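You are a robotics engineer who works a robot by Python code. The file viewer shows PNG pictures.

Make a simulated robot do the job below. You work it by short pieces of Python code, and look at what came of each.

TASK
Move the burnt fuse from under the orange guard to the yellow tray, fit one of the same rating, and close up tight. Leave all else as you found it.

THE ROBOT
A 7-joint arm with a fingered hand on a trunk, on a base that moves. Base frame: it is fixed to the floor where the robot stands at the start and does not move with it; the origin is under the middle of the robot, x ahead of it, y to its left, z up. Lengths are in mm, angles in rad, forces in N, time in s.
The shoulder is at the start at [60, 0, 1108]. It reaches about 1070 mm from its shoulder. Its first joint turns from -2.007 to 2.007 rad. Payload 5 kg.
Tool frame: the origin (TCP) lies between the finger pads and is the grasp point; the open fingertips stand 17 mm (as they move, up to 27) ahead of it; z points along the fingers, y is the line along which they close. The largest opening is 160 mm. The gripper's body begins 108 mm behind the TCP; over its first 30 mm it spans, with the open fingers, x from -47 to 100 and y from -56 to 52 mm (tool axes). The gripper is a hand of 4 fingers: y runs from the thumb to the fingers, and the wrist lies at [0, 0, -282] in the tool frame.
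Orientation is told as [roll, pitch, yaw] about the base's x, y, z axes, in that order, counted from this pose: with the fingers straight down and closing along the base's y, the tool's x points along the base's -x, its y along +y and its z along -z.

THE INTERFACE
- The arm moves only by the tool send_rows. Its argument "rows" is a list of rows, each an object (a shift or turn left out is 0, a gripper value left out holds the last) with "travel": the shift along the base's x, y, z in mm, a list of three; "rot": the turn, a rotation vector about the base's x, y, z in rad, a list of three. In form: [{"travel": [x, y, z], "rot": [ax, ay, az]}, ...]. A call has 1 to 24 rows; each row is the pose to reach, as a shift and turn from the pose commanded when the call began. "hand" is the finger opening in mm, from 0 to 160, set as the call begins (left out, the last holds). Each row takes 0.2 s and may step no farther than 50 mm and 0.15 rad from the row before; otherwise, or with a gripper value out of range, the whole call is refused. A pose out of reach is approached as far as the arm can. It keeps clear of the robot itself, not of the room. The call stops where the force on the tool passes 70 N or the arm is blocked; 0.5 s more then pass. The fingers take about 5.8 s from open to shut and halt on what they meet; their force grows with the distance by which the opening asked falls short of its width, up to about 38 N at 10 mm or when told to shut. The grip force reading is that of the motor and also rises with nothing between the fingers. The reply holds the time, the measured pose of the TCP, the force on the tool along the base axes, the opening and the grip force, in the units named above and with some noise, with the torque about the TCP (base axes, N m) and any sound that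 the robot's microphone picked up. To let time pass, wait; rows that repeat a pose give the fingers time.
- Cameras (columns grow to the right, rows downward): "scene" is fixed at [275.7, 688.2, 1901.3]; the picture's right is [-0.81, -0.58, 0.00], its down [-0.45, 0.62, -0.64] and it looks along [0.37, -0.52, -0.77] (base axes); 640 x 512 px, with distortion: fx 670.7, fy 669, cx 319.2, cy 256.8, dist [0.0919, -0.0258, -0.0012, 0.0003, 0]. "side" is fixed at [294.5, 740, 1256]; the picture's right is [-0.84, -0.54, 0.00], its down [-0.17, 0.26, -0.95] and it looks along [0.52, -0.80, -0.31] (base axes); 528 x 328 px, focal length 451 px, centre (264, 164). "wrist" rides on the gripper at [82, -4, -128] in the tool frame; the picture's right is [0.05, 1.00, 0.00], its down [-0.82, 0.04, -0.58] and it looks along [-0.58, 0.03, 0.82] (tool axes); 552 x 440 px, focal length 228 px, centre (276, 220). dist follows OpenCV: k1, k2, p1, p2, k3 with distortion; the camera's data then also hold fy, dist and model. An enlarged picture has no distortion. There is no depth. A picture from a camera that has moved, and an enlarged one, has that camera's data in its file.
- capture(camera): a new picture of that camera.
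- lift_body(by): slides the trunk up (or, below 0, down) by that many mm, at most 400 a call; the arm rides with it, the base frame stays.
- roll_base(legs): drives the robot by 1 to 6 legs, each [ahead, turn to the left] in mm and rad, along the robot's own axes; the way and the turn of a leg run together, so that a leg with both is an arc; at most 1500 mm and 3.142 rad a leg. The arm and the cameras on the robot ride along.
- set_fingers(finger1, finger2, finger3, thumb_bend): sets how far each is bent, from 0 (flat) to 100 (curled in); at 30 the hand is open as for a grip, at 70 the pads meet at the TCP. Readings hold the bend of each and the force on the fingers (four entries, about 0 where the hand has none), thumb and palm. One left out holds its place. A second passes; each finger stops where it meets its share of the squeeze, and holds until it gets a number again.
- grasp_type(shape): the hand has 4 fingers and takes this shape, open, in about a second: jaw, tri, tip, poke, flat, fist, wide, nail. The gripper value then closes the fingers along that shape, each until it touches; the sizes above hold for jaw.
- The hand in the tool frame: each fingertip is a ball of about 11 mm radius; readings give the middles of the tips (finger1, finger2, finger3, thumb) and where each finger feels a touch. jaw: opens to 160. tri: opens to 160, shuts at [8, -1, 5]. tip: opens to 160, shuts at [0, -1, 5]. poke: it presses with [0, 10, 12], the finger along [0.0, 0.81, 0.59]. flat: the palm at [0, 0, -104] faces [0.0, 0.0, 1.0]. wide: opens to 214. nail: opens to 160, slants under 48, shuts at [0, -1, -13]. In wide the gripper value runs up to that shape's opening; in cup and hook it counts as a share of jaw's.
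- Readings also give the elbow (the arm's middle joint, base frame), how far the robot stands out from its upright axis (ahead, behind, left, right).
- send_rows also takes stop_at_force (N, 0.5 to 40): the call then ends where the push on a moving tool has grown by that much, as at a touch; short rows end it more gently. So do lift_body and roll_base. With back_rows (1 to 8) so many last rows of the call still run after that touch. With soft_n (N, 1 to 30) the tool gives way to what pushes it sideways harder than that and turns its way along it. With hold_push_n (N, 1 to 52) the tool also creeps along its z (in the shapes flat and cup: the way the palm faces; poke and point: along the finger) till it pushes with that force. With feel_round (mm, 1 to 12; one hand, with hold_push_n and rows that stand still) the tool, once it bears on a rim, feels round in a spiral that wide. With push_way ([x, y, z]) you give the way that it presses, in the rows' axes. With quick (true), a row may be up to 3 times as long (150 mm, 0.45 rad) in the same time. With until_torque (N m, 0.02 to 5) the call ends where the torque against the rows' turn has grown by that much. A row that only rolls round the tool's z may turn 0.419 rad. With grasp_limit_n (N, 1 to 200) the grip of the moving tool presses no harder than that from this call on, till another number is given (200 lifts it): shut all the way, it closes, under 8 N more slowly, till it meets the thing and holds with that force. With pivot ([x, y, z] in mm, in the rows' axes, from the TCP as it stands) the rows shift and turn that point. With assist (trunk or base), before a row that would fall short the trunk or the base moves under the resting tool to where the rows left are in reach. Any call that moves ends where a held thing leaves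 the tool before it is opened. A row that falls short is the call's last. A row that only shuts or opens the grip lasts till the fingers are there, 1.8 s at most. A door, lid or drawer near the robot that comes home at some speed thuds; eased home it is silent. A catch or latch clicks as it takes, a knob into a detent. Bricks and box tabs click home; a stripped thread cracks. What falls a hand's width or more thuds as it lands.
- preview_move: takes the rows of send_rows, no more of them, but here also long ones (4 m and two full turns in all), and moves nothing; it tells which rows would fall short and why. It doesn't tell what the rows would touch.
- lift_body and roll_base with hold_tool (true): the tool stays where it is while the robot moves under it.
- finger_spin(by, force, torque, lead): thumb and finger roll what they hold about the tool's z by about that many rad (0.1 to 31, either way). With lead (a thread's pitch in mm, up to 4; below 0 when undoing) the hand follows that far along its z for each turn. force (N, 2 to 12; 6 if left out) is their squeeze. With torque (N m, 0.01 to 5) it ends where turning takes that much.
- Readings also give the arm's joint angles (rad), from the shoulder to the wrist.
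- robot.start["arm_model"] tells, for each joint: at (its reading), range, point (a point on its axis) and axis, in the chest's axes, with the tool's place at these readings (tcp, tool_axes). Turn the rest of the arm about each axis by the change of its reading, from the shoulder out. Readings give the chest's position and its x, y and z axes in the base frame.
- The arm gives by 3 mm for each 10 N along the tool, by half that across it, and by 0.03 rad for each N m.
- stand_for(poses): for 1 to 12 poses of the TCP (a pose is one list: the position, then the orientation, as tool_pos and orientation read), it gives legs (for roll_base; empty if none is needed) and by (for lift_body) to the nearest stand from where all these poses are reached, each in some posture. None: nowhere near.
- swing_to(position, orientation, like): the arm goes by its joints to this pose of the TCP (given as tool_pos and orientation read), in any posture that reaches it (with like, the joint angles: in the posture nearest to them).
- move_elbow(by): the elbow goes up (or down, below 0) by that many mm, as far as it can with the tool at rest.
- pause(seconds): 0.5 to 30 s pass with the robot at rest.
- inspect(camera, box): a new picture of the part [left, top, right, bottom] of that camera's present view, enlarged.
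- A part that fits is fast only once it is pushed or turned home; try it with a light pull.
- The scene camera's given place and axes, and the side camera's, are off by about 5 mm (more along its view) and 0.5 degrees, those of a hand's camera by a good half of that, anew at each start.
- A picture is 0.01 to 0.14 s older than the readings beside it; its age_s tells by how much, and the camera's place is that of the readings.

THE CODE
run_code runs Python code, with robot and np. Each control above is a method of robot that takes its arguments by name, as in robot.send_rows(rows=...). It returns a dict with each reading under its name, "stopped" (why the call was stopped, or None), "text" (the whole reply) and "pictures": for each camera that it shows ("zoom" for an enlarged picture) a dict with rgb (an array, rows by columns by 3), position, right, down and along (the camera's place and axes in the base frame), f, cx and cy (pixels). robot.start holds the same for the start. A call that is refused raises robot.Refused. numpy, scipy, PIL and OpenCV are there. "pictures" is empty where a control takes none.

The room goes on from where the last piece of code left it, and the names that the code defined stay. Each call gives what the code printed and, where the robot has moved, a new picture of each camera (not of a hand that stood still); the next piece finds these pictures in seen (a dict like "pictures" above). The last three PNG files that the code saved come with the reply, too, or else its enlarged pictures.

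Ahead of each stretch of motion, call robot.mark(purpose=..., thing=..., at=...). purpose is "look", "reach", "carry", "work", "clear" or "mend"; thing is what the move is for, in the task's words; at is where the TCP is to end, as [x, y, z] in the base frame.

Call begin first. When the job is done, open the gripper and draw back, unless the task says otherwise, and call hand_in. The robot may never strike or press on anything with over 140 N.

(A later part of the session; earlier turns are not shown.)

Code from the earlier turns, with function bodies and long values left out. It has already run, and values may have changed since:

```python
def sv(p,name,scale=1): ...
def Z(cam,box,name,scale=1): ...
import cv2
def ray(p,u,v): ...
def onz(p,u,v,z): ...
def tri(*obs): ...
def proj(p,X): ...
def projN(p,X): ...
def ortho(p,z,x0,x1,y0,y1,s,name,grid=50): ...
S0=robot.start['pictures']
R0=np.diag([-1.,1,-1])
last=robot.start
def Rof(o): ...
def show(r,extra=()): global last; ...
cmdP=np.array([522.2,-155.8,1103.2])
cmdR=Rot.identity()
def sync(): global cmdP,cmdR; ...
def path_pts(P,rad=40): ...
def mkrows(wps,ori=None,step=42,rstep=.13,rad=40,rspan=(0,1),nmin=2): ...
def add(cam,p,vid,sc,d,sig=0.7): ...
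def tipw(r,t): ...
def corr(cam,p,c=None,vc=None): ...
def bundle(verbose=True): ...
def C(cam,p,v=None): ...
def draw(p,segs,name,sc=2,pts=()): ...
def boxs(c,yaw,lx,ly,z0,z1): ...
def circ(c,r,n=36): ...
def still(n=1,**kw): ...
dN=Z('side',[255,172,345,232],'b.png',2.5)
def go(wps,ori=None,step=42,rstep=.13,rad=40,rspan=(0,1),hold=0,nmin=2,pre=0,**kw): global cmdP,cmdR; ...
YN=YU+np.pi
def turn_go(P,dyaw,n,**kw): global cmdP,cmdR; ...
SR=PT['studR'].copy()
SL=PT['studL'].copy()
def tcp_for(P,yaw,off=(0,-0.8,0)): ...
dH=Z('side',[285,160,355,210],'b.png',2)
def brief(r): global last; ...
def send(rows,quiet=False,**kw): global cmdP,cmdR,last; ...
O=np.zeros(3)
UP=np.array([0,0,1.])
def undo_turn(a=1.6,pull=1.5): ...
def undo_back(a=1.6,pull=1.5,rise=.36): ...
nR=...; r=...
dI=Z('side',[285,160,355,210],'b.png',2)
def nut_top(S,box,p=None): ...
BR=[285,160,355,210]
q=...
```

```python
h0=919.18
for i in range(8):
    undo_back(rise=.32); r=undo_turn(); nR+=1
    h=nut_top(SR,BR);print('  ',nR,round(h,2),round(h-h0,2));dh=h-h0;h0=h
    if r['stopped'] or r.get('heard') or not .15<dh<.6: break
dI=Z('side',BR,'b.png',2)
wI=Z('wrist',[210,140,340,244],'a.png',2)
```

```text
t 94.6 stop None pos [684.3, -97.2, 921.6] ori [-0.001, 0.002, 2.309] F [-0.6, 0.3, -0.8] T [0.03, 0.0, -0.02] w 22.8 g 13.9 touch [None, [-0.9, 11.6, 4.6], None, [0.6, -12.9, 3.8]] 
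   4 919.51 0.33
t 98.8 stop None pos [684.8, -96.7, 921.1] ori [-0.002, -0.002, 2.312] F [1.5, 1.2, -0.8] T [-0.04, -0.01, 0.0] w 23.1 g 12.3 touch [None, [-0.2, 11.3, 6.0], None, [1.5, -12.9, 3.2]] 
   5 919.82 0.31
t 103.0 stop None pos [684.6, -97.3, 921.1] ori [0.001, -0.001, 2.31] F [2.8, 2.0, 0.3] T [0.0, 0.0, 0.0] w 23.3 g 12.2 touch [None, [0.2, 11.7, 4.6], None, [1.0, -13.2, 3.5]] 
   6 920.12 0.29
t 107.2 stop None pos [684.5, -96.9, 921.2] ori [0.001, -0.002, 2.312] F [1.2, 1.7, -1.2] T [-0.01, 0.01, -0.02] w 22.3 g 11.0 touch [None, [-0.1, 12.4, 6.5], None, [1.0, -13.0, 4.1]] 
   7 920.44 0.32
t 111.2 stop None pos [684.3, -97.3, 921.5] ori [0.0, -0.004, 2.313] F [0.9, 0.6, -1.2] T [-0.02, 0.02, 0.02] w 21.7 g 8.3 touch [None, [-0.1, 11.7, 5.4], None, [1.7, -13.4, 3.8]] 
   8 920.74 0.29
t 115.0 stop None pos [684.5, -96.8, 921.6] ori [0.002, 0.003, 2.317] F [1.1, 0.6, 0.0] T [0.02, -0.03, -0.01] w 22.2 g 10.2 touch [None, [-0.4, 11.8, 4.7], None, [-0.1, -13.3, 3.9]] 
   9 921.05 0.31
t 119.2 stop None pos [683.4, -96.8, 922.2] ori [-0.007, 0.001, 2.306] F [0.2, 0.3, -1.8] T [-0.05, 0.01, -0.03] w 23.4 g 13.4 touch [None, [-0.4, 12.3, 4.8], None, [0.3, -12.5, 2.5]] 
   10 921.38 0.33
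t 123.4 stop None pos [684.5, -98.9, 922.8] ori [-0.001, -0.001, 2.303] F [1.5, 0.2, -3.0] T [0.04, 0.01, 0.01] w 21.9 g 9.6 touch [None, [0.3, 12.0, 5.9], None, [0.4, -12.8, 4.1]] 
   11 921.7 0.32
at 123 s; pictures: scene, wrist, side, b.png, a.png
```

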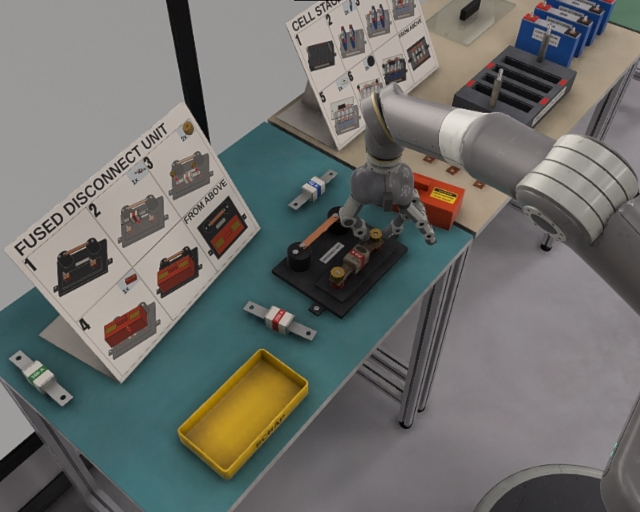

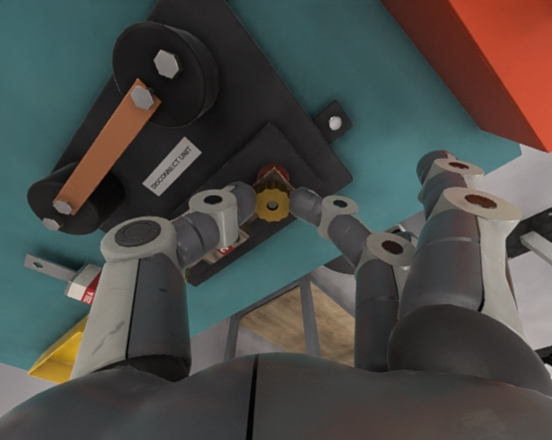

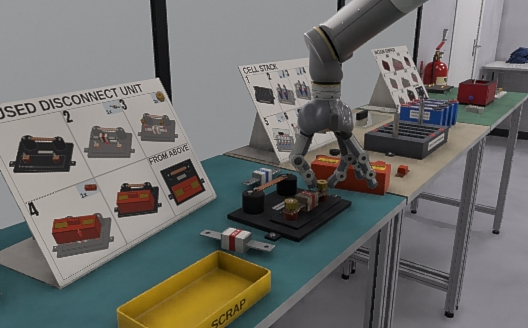

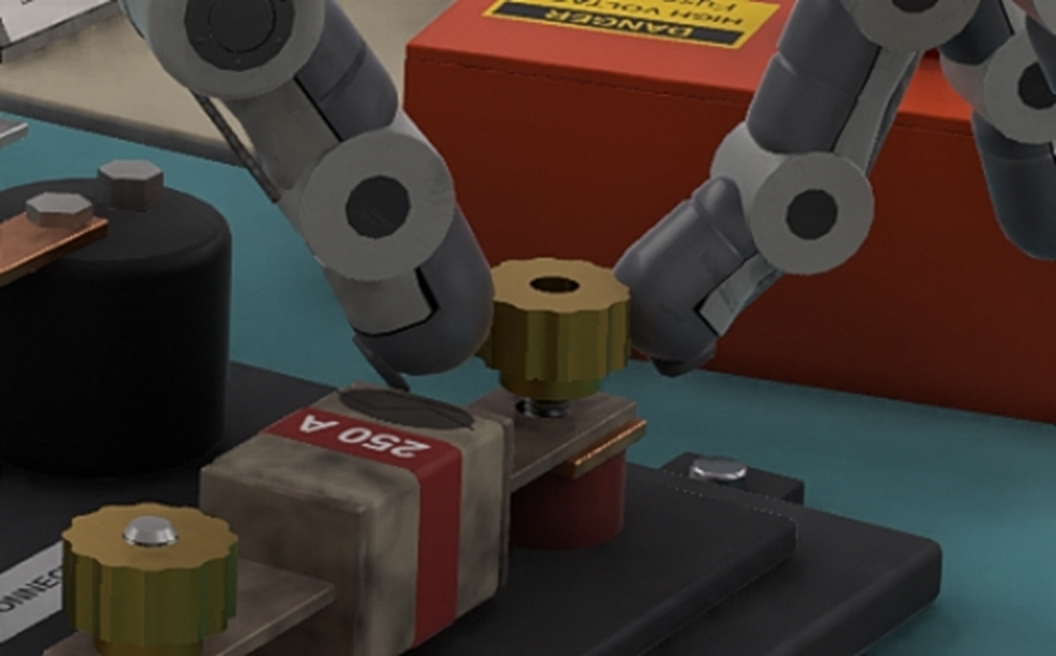

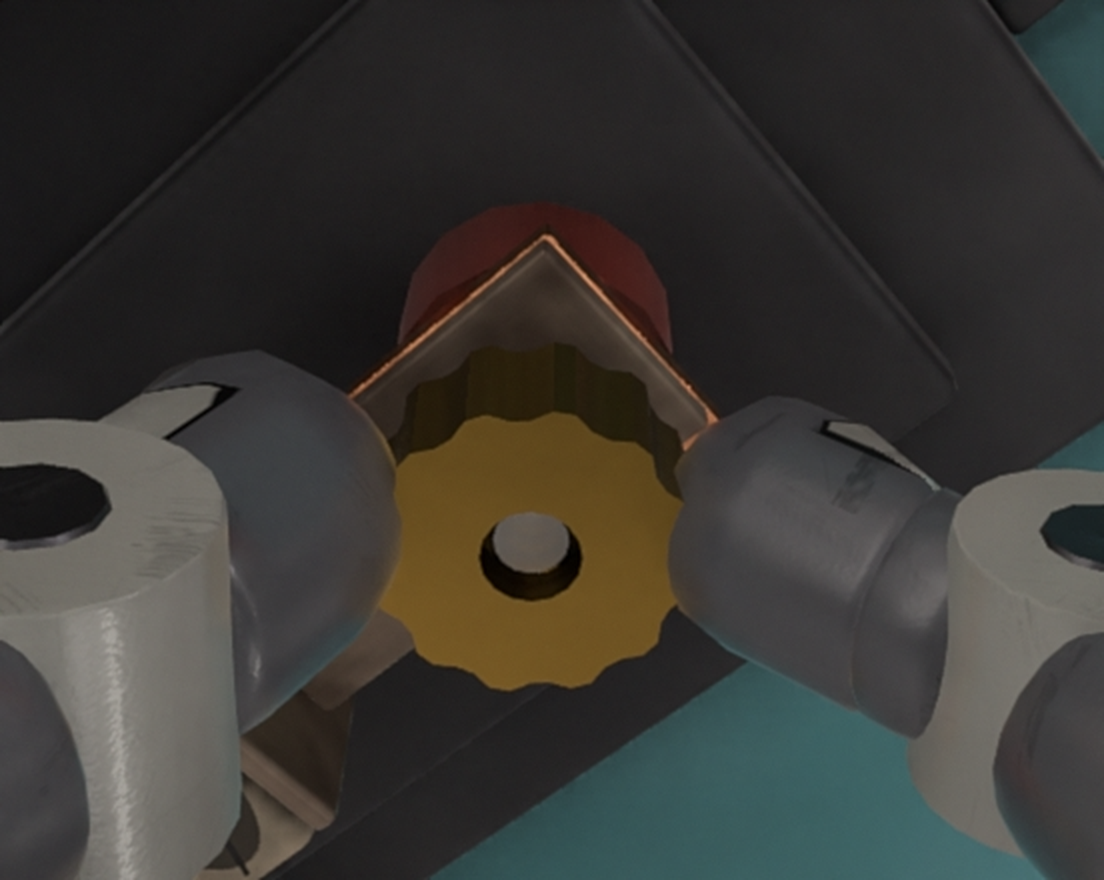

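```python
for i in range(10):
    undo_back(rise=.32); r=undo_turn(); nR+=1
    h=nut_top(SR,BR);print('  ',nR,round(h,2),round(h-h0,2));dh=h-h0;h0=h
    if r['stopped'] or r.get('heard') or not .22<dh<.45: break
dI=Z('side',BR,'b.png',2)
wI=Z('wrist',[210,140,340,244],'a.png',2)
```

```text
t 127.7 stop None pos [685.2, -97.5, 923.3] ori [-0.001, -0.001, 2.307] F [0.2, 1.0, -1.5] T [0.03, 0.01, -0.03] w 21.6 g 10.0 touch [None, [0.0, 11.9, 5.2], None, [-0.4, -13.6, 4.3]] 
   12 922.01 0.31
t 131.9 stop None pos [684.2, -96.1, 922.8] ori [-0.001, -0.001, 2.306] F [0.8, 0.6, 0.2] T [0.03, 0.02, 0.03] w 23.4 g 14.3 touch [None, [0.4, 11.8, 4.6], None, [0.2, -13.1, 3.1]] 
   13 923.81 1.81
at 132 s; pictures: scene, wrist, side, b.png, a.png
```

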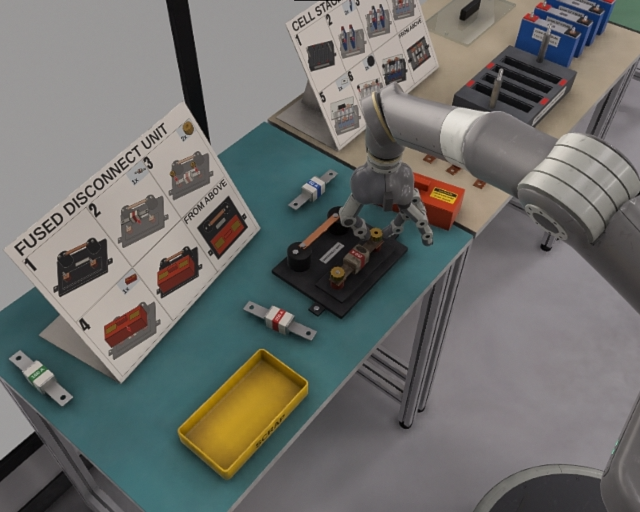

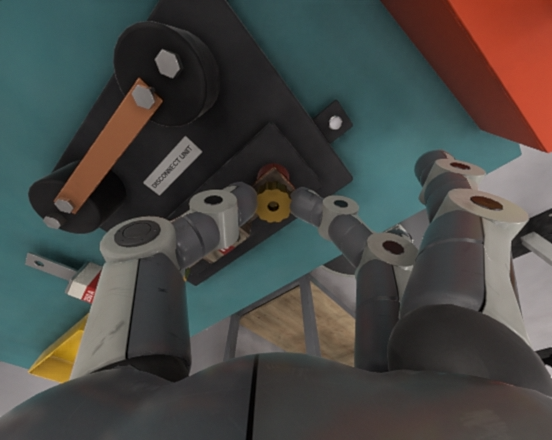

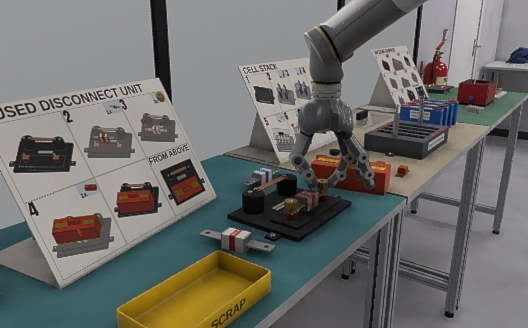

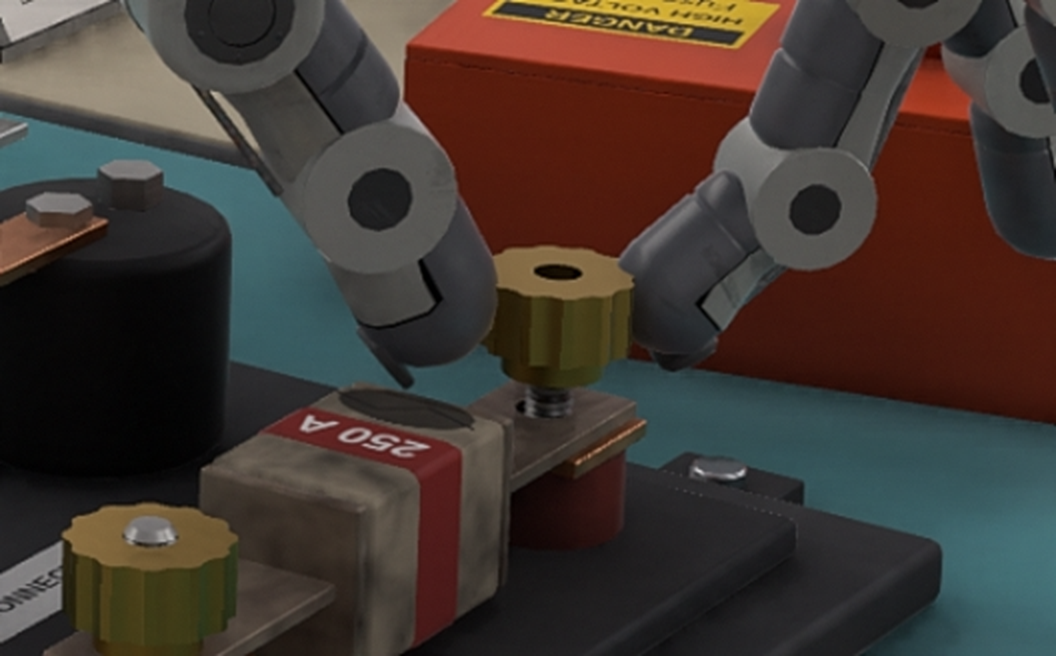

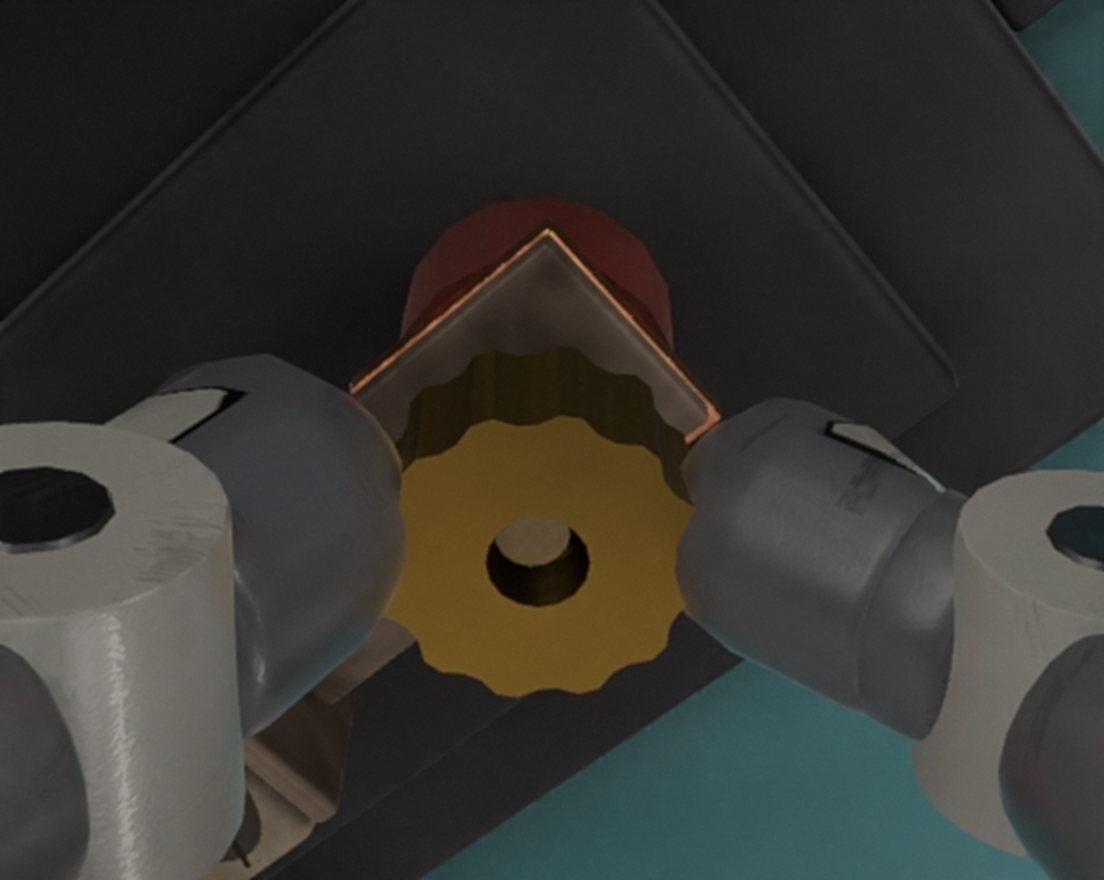

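```python
print('cmd',cmdP,cmdR.as_euler('xyz'))
wHold=wI
cmdP=np.array([684.4,-97.2,923.1]);cmdR=Rof([0,0,2.308])
NR=np.array([599,-95.])
robot.mark(purpose='carry',thing='right nut of the fuse',at=[NR[0],NR[1],879])
r=go([cmdP+[0,0,18]],step=6,stop_at_force=6)
if not r['stopped']:
    r=go([cmdP+[0,0,12],[NR[0],NR[1],945],[NR[0],NR[1],886]],step=25,rad=30)
    dK=Z('side',[320,180,400,235],'b.png',2)
    wK=Z('wrist',[210,140,340,244],'a.png',2)
```

```text
cmd [684.246 -97.226 923.92 ] [0.    0.    2.305]
t 133.4 stop None pos [684.8, -99.1, 941.8] ori [-0.003, 0.0, 2.302] F [-0.2, -0.6, -0.7] T [-0.01, -0.01, -0.01] w 23.4 g 13.3
  tips [[30.4, 94.9, 5.1], [0.1, 20.3, 6.5], [-30.3, 95.3, 4.1], [0.5, -23.4, 2.9]] ff [0.0, 11.3, 0.1, 0.0, 11.2, 0.0] q [-0.298, 0.785, -0.716, 1.424, 0.166, 1.333, 1.532]
   touch [None, [-0.3, 12.8, 4.4], None, [1.3, -12.6, 3.0]]
   joints allow a turn about the tool's z of [2.618, -5.236]
t 135.4 stop None pos [600.4, -94.7, 887.3] ori [-0.001, 0.0, 2.302] F [0.3, 0.5, -1.1] T [0.01, -0.02, 0.01] w 23.4 g 12.8
  tips [[30.4, 94.9, 5.1], [0.1, 20.3, 6.5], [-30.3, 95.3, 4.1], [0.5, -23.4, 2.9]] ff [0.0, 11.2, 0.0, 0.0, 11.2, 0.1] q [-0.368, 0.682, -0.716, 1.784, 0.284, 1.04, 1.527]
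   touch [None, [-0.5, 13.0, 5.6], None, [1.2, -12.8, 3.0]]
   joints allow a turn about the tool's z of [2.793, -5.411]
at 135 s; pictures: scene, wrist, side, b.png, a.png
```

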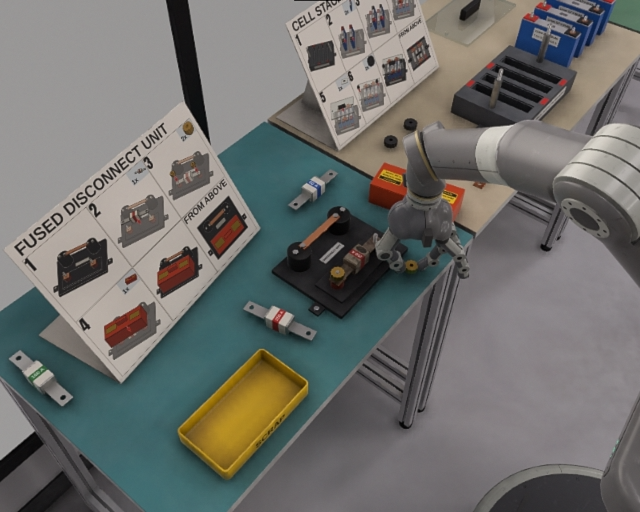

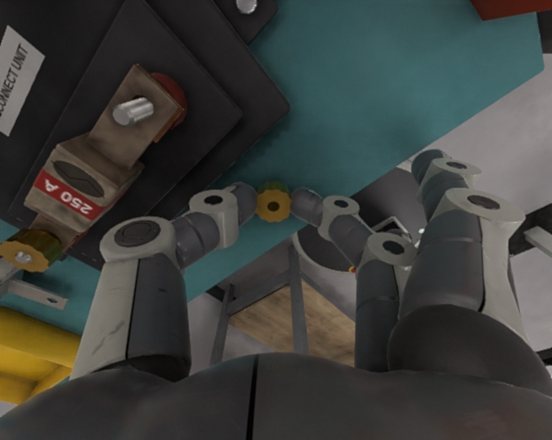

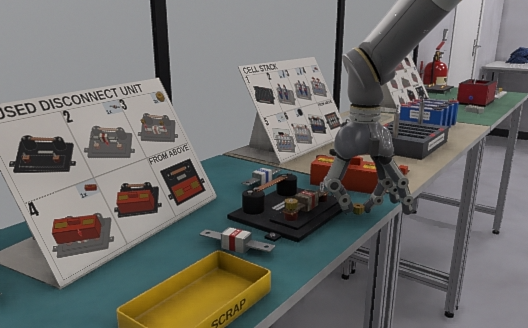

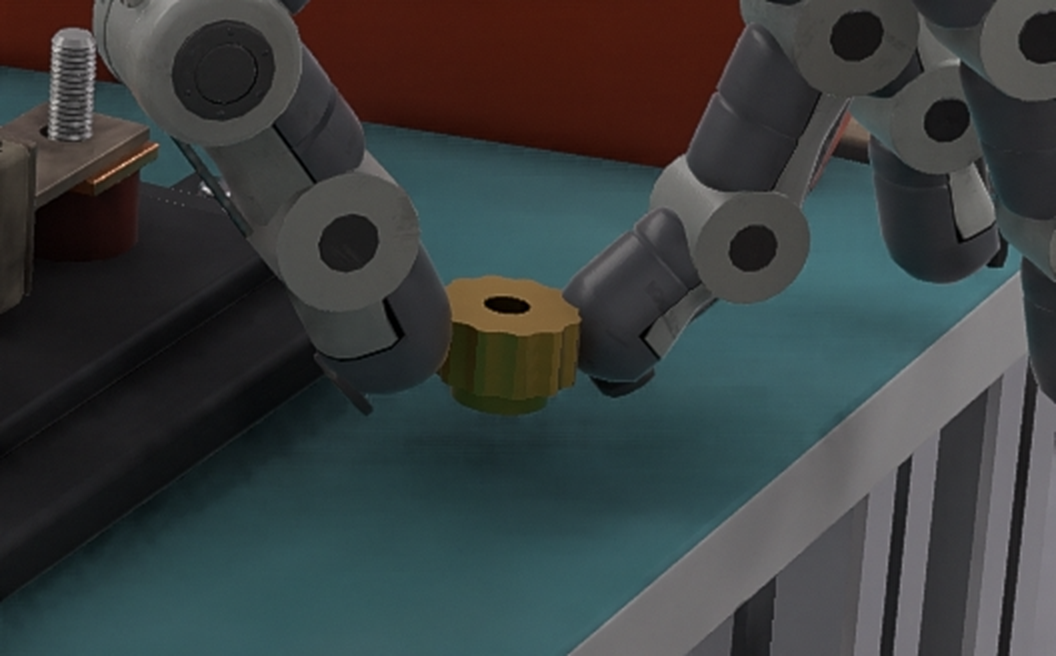

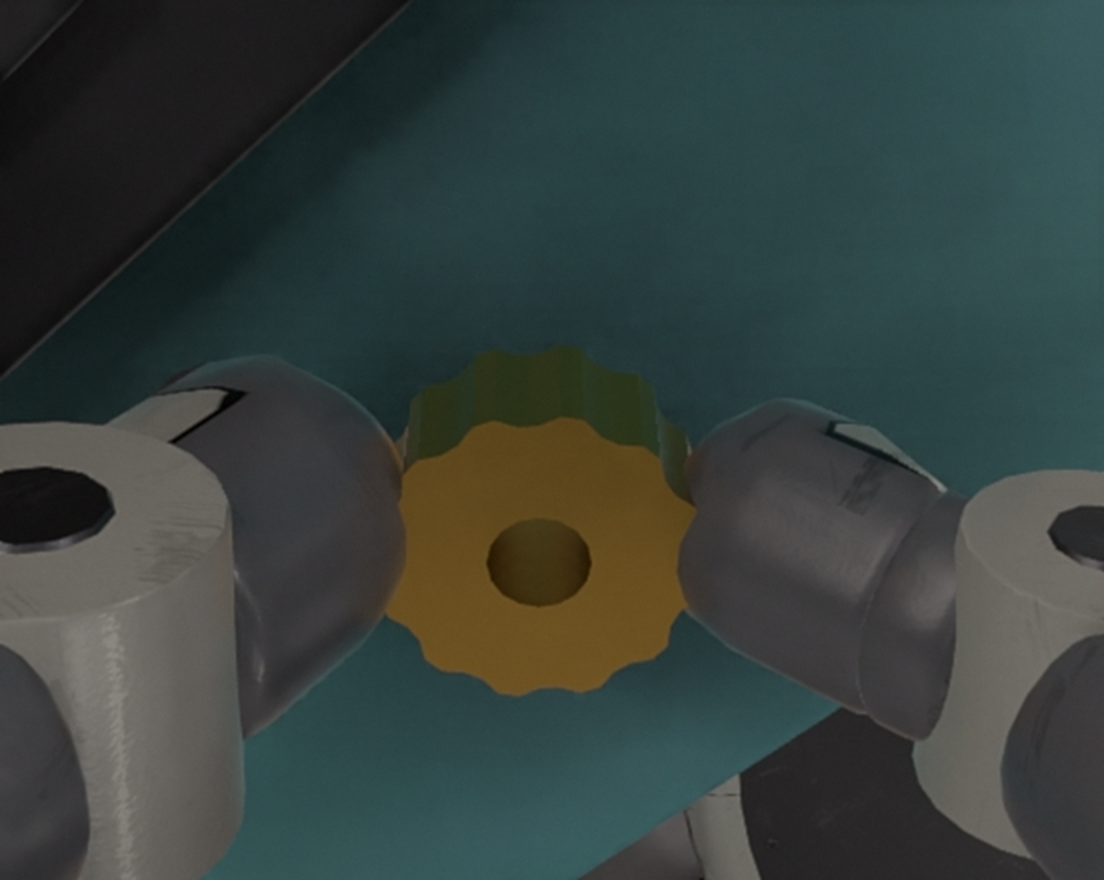

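```python
cmdP=cmdP+[0,0,.8]
r=go([[NR[0],NR[1],876.5]],step=2.5,stop_at_force=2.5)
zt=r['tool_pos'][2]
cmdP=np.array([NR[0],NR[1],zt]);cmdR=Rof([0,0,2.305])
dK=Z('side',[320,180,400,235],'c.png',2)
robot.mark(purpose='reach',thing='left nut of the fuse',at=[SL[0],SL[1],917])
TL=np.array([SL[0]-.2,SL[1],917.])
r=go([[NR[0],NR[1],958],[TL[0],TL[1],958]],[0,0,YN-.8],pre=1,hand=38,step=30,rad=35,rstep=.15,rspan=(.2,1))
wL=Z('wrist',[170,70,420,270],'a.png',2.5)
dL=Z('side',[255,165,385,245],'b.png',2)
```

```text
t 137.2 stop stopped in row 6: the force on the tool changed by as much as was asked; the commanded pose now lies on the row's line, as far along as the tool got pos [599.8, -95.3, 878.8] ori [-0.003, 0.0, 2.302] F [0.3, 0.2, -0.3] T [-0.03, -0.02, 0.0] w 23.4 g 13.5
  tips [[30.4, 94.9, 5.1], [0.1, 20.3, 6.5], [-30.3, 95.3, 4.1], [0.5, -23.4, 2.9]] ff [0.1, 11.7, 0.0, 0.0, 12.2, 0.0] q [-0.363, 0.695, -0.707, 1.789, 0.304, 1.021, 1.524]
   touch [None, [0.3, 13.6, 5.5], None, [0.7, -13.8, 4.5]]
   joints allow a turn about the tool's z of [2.793, -5.411]
   stopped in row 6 the force on the tool changed by as much as was asked; the commanded pose now lies on the row's line, as far along as the tool got
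t 141.9 stop None pos [693.3, 23.5, 957.0] ori [-0.003, -0.003, 0.704] F [-0.1, 0.3, -0.7] T [0.04, 0.0, -0.02] w 36.4 g 0.1
  tips [[30.0, 125.1, -15.5], [-0.5, 29.5, 5.3], [-30.0, 123.8, -13.9], [-0.3, -30.7, 4.0]] ff [0.0, 0.0, 0.1, 0.1, 0.0, 0.1] q [-0.717, 1.042, -1.244, 1.408, 0.492, 1.648, 2.971]
   joints allow a turn about the tool's z of [0.873, -6.283]
at 142 s; pictures: scene, wrist, side, c.png, a.png, b.png
```

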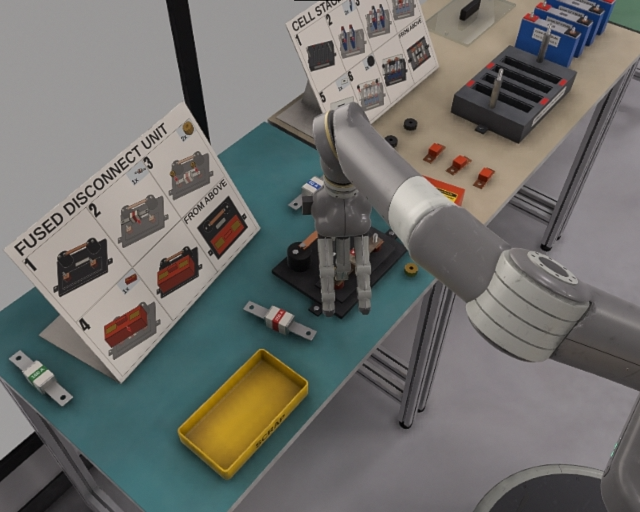

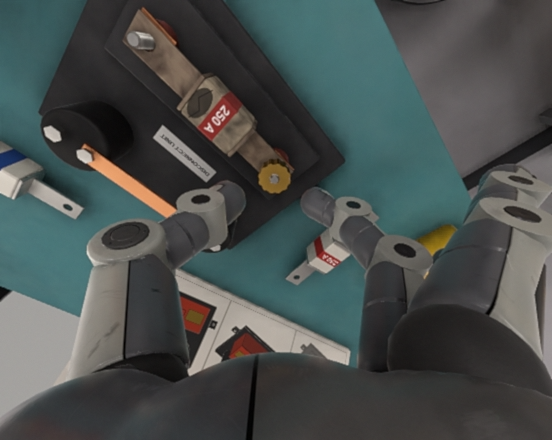

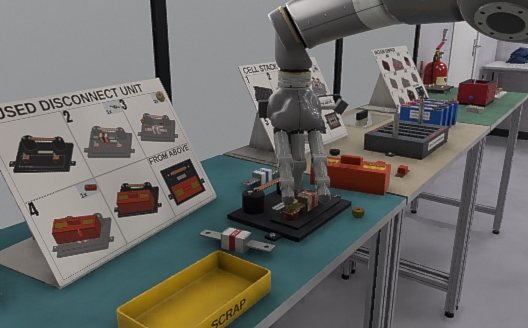

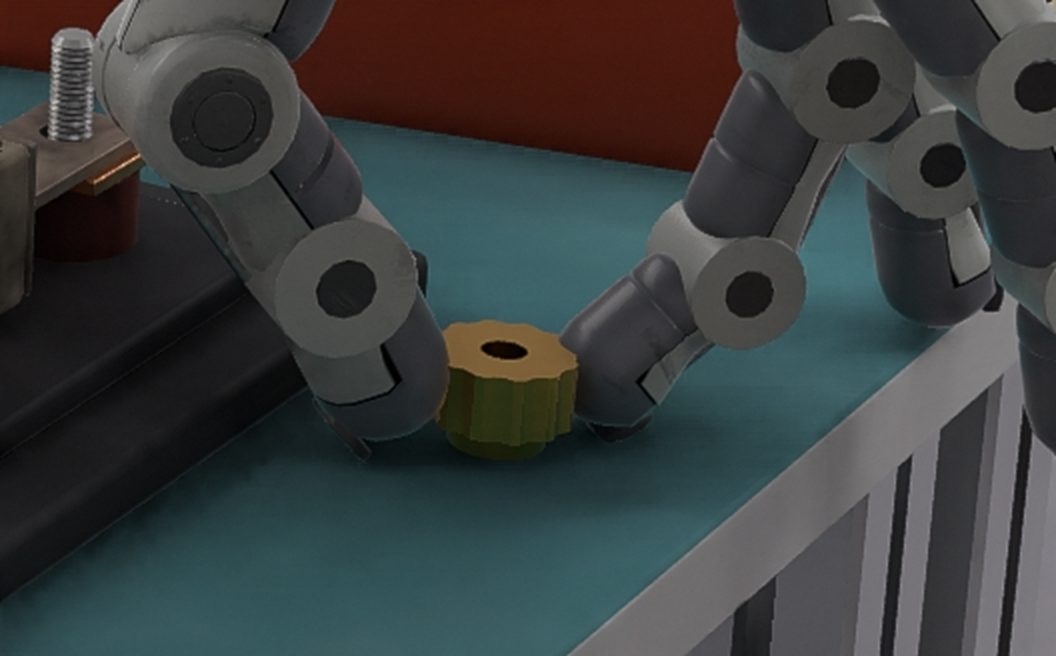

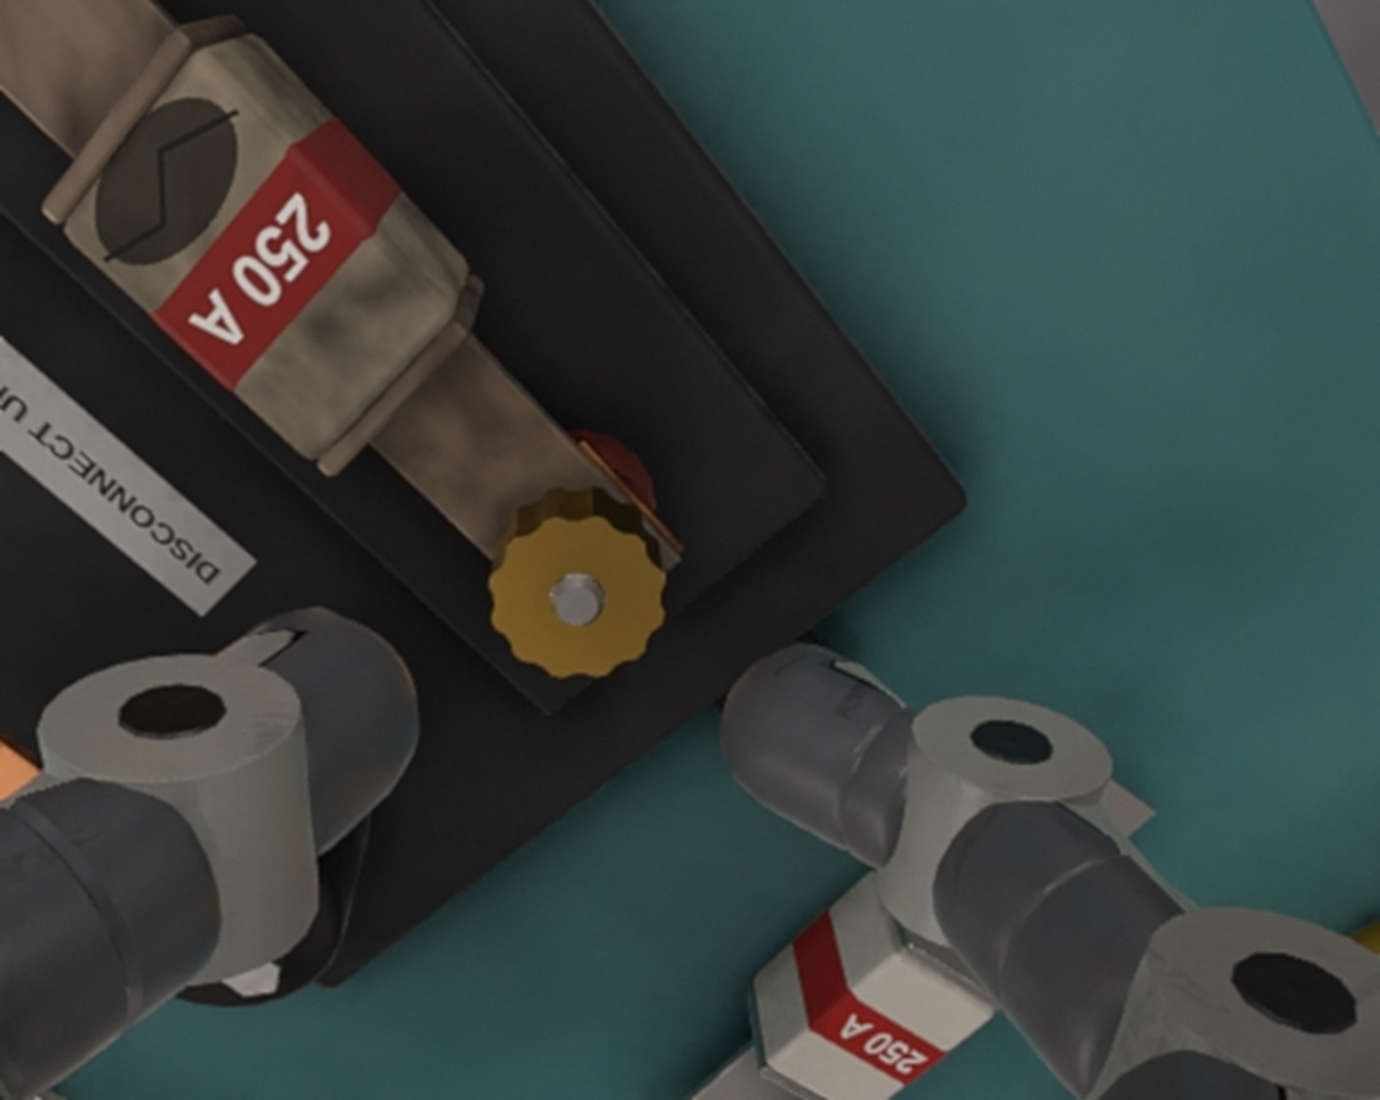

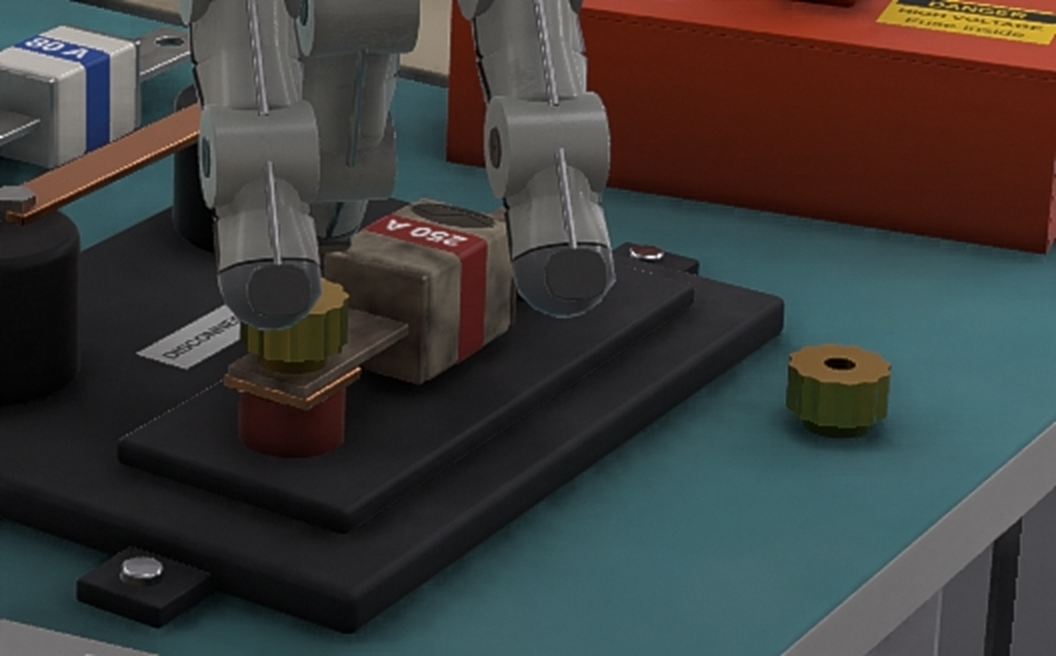

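```python
def in_tool(p,r):
    # wrist camera expressed in the tool frame (free of pose noise)
    q=corr('wrist',p);M=Rof(r['orientation']).as_matrix()@R0
    return q,M
W0=S0['wrist'];M0=Rof(robot.start['orientation']).as_matrix()@R0
MOUNT={'position':M0.T@(W0['position']-np.array(robot.start['tool_pos'])),'right':M0.T@W0['right'],'down':M0.T@W0['down'],'along':M0.T@W0['along']}
print(MOUNT)
def Wat(p,P,R):
    M=R.as_matrix()@R0;q=dict(p);q['position']=np.array(P)+M@MOUNT['position']
    for k in('right','down','along'): q[k]=M@MOUNT[k]
    return corr('wrist',q)
a=onz(Wat(wL,cmdP,cmdR),577/2.5,603/2.5,918.6);b=onz(C('wrist',wL),577/2.5,603/2.5,918.6);print(a,b,SL)
TL[:2]=(a[:2]+SL[:2])/2+[-.4,0];print(TL)
r=go([TL+[0,0,20],TL],[0,0,0.76],step=16,hand=33)
wM=Z('wrist',[210,140,340,244],'a.png',2)
print(onz(Wat(wM,cmdP,cmdR),270,295,918.6))
```

```text
{'position': array([  80.828,   -5.3  , -127.719]), 'right': array([0.051, 0.999, 0.   ]), 'down': array([-0.815,  0.042, -0.578]), 'along': array([-0.577,  0.03 ,  0.816])}
[694.459  22.581 918.6  ] [694.108  21.511 918.6  ] [693.469  22.829 918.621]
[693.564  22.705 917.   ]
t 143.0 stop None pos [693.0, 22.1, 916.7] ori [0.001, 0.004, 0.763] F [0.0, -0.2, 0.5] T [-0.01, 0.04, -0.03] w 32.7 g 0.1
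  tips [[30.0, 125.1, -15.5], [-0.2, 27.3, 6.0], [-30.0, 123.8, -13.9], [0.2, -28.8, 3.7]] ff [0.0, 0.0, 0.0, 0.0, 0.1, 0.0] q [-0.738, 1.164, -1.312, 1.433, 0.621, 1.669, 2.845]
   joints allow a turn about the tool's z of [0.873, -6.283]
[696.557  23.948 918.6  ]
at 143 s; pictures: scene, wrist, side, a.png
```

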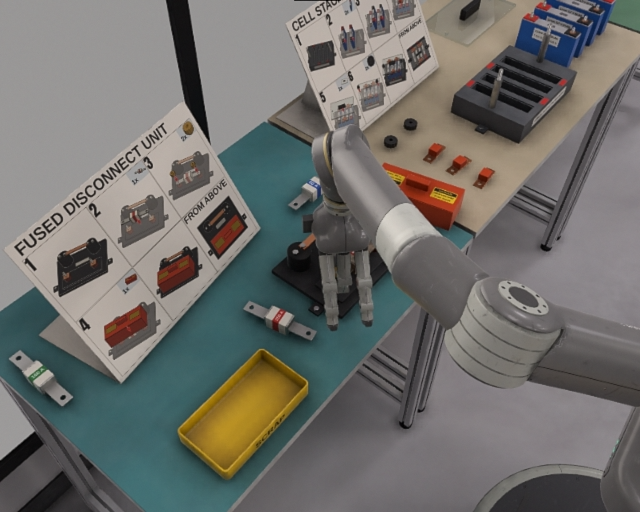

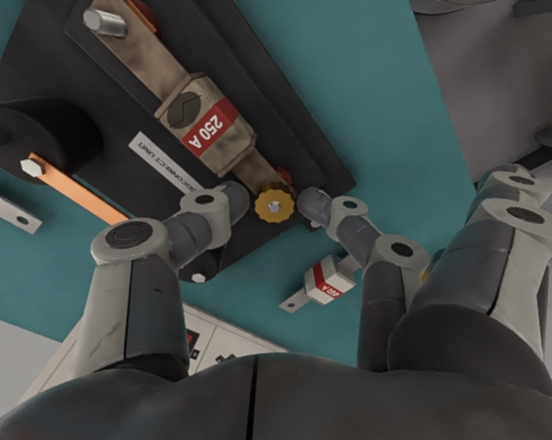

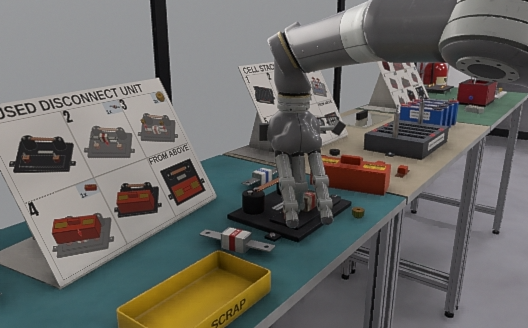

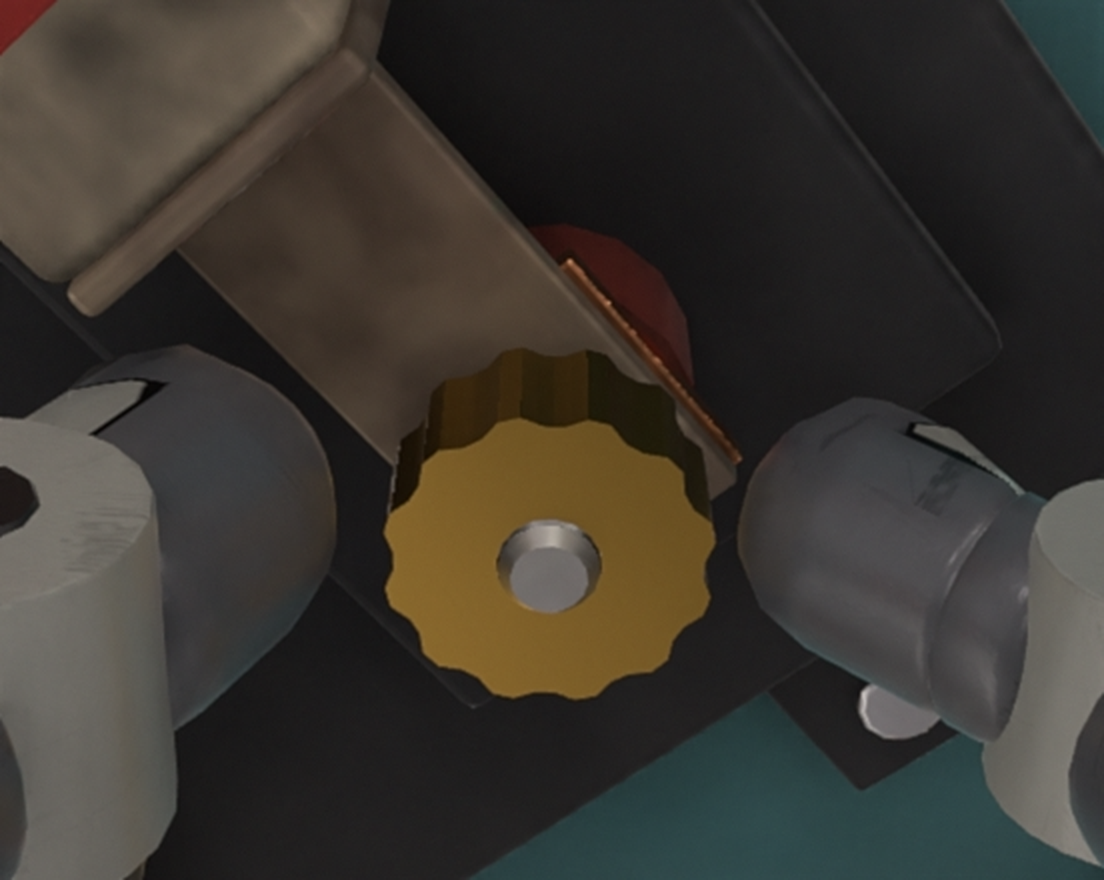

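```python
MOUNT['position']=np.array([82.,-4,-128])
BL=[258,180,328,230]
robot.mark(purpose='work',thing='left nut of the fuse',at=TL.tolist())
r=send([(O,0),(O,.05),(O,.1)],hand=14)
w1=Z('wrist',[210,140,340,244],'a.png',1.5)
r=send([(UP*.08*k,1.5*k/4) for k in range(1,5)])
w2=Z('wrist',[210,140,340,244],'b.png',1.5)
d2=Z('side',BL,'c.png',2);print(nut_top(SL,BL,dN),nut_top(SL,BL,d2))
```

```text
t 145.4 stop None pos [693.1, 22.3, 916.6] ori [0.003, 0.004, 0.856] F [-2.8, 0.2, 0.3] T [0.05, 0.09, -0.06] w 21.2 g 28.4 touch [None, [0.5, 12.0, 5.7], None, [0.0, -12.7, 2.3]] 
t 146.7 stop None pos [690.9, 27.2, 915.1] ori [0.001, -0.009, 2.359] F [-6.2, 6.4, 0.7] T [0.0, 0.36, -0.44] w 20.7 g 27.5 touch [None, [3.2, 17.3, 13.5], None, [1.6, -12.0, 3.1]] 
916.9735294117902 917.208823529437
at 147 s; pictures: scene, wrist, side, a.png, b.png, c.png
```

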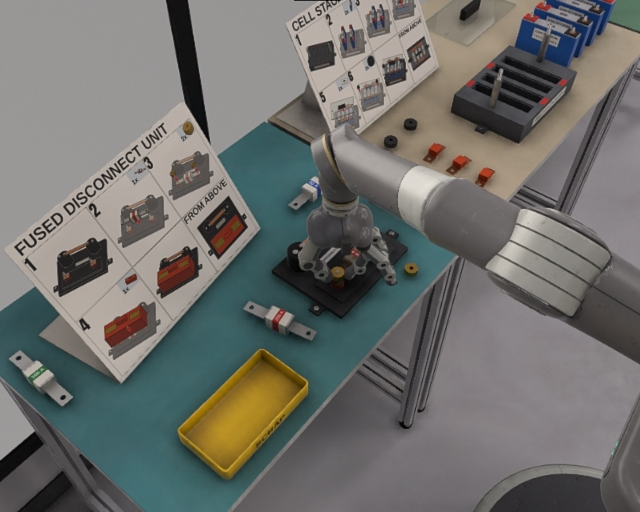

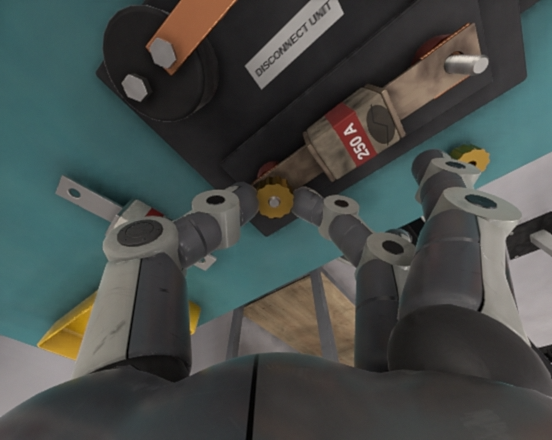

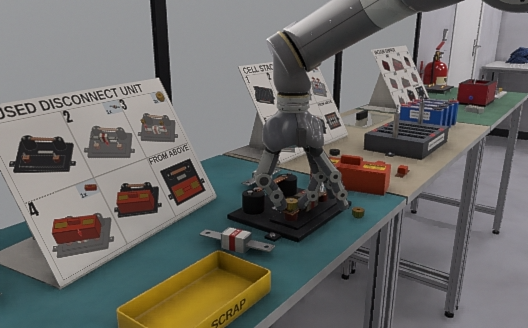

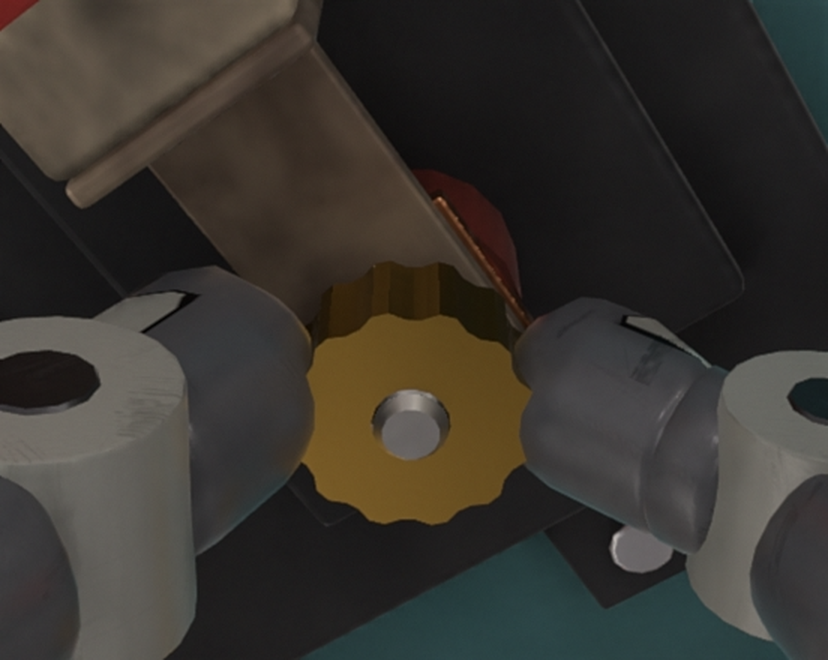

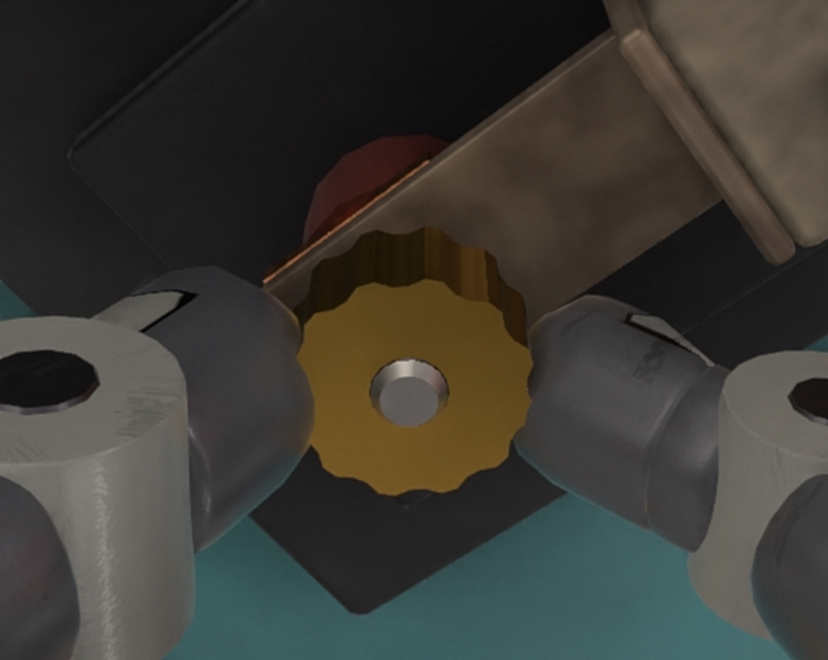

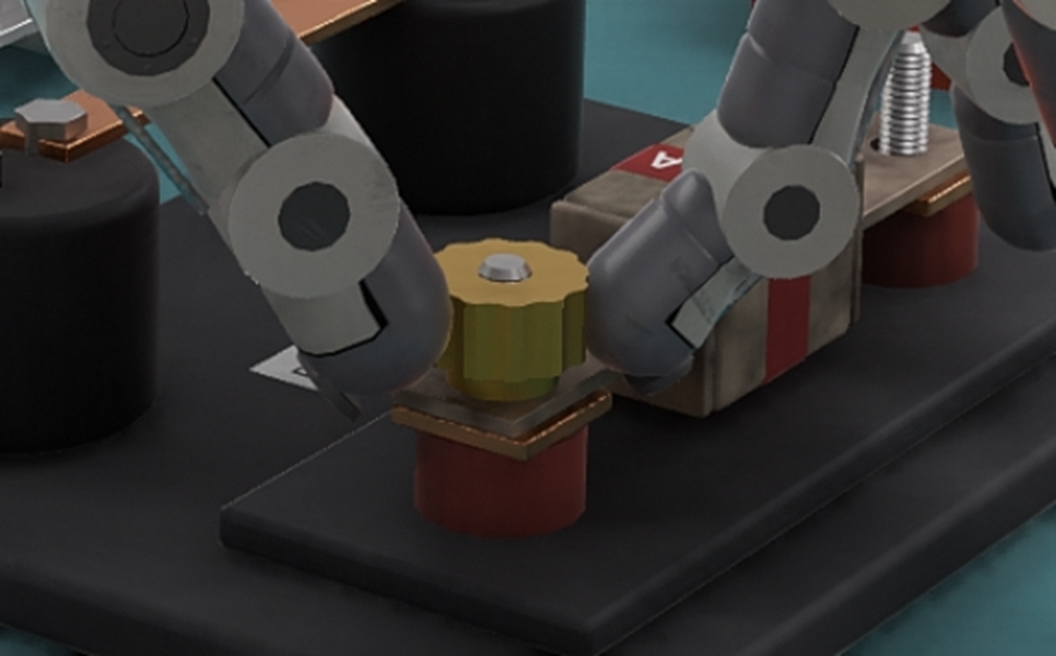

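```python
def back(a,dz,hand=31,dxy=(0,0)):
    d=np.array([dxy[0],dxy[1],dz])
    return send([(O,0)]+[(d*k/4,a*k/4) for k in range(1,5)],hand=hand,quiet=True)
def turn(a,dz,hand=20,pull=0,**kw):
    return send([(O,0)]+[(UP*dz*k/4,a*k/4) for k in range(1,5)]+([(UP*(dz+pull),a)] if pull else []),hand=hand,**kw)
totL=1.6;h0=917.21
brief(back(-1.58,1.6))
r=turn(1.55,.31);totL+=1.55;h=nut_top(SL,BL);print(h,h-h0);h0=h
w2=Z('wrist',[210,140,340,244],'b.png',1.5)
d2=Z('side',BL,'c.png',2);print(cmdP)
```

```text
t 149.6 stop None pos [693.9, 22.3, 919.4] ori [-0.004, -0.006, 0.774] F [0.0, 0.7, 0.5] T [-0.01, 0.0, 0.01] w 31.1 g 0.0 touch None 
t 151.4 stop None pos [692.6, 22.7, 917.9] ori [-0.001, -0.007, 2.34] F [-2.7, 1.4, 0.7] T [0.01, 0.05, -0.03] w 23.8 g 14.7 touch [None, [-0.4, 11.7, 6.0], None, [0.3, -12.6, 2.8]] 
917.5323529412013 0.3223529412013022
[693.564  22.705 919.23 ]
at 151 s; pictures: scene, wrist, side, b.png, c.png
```

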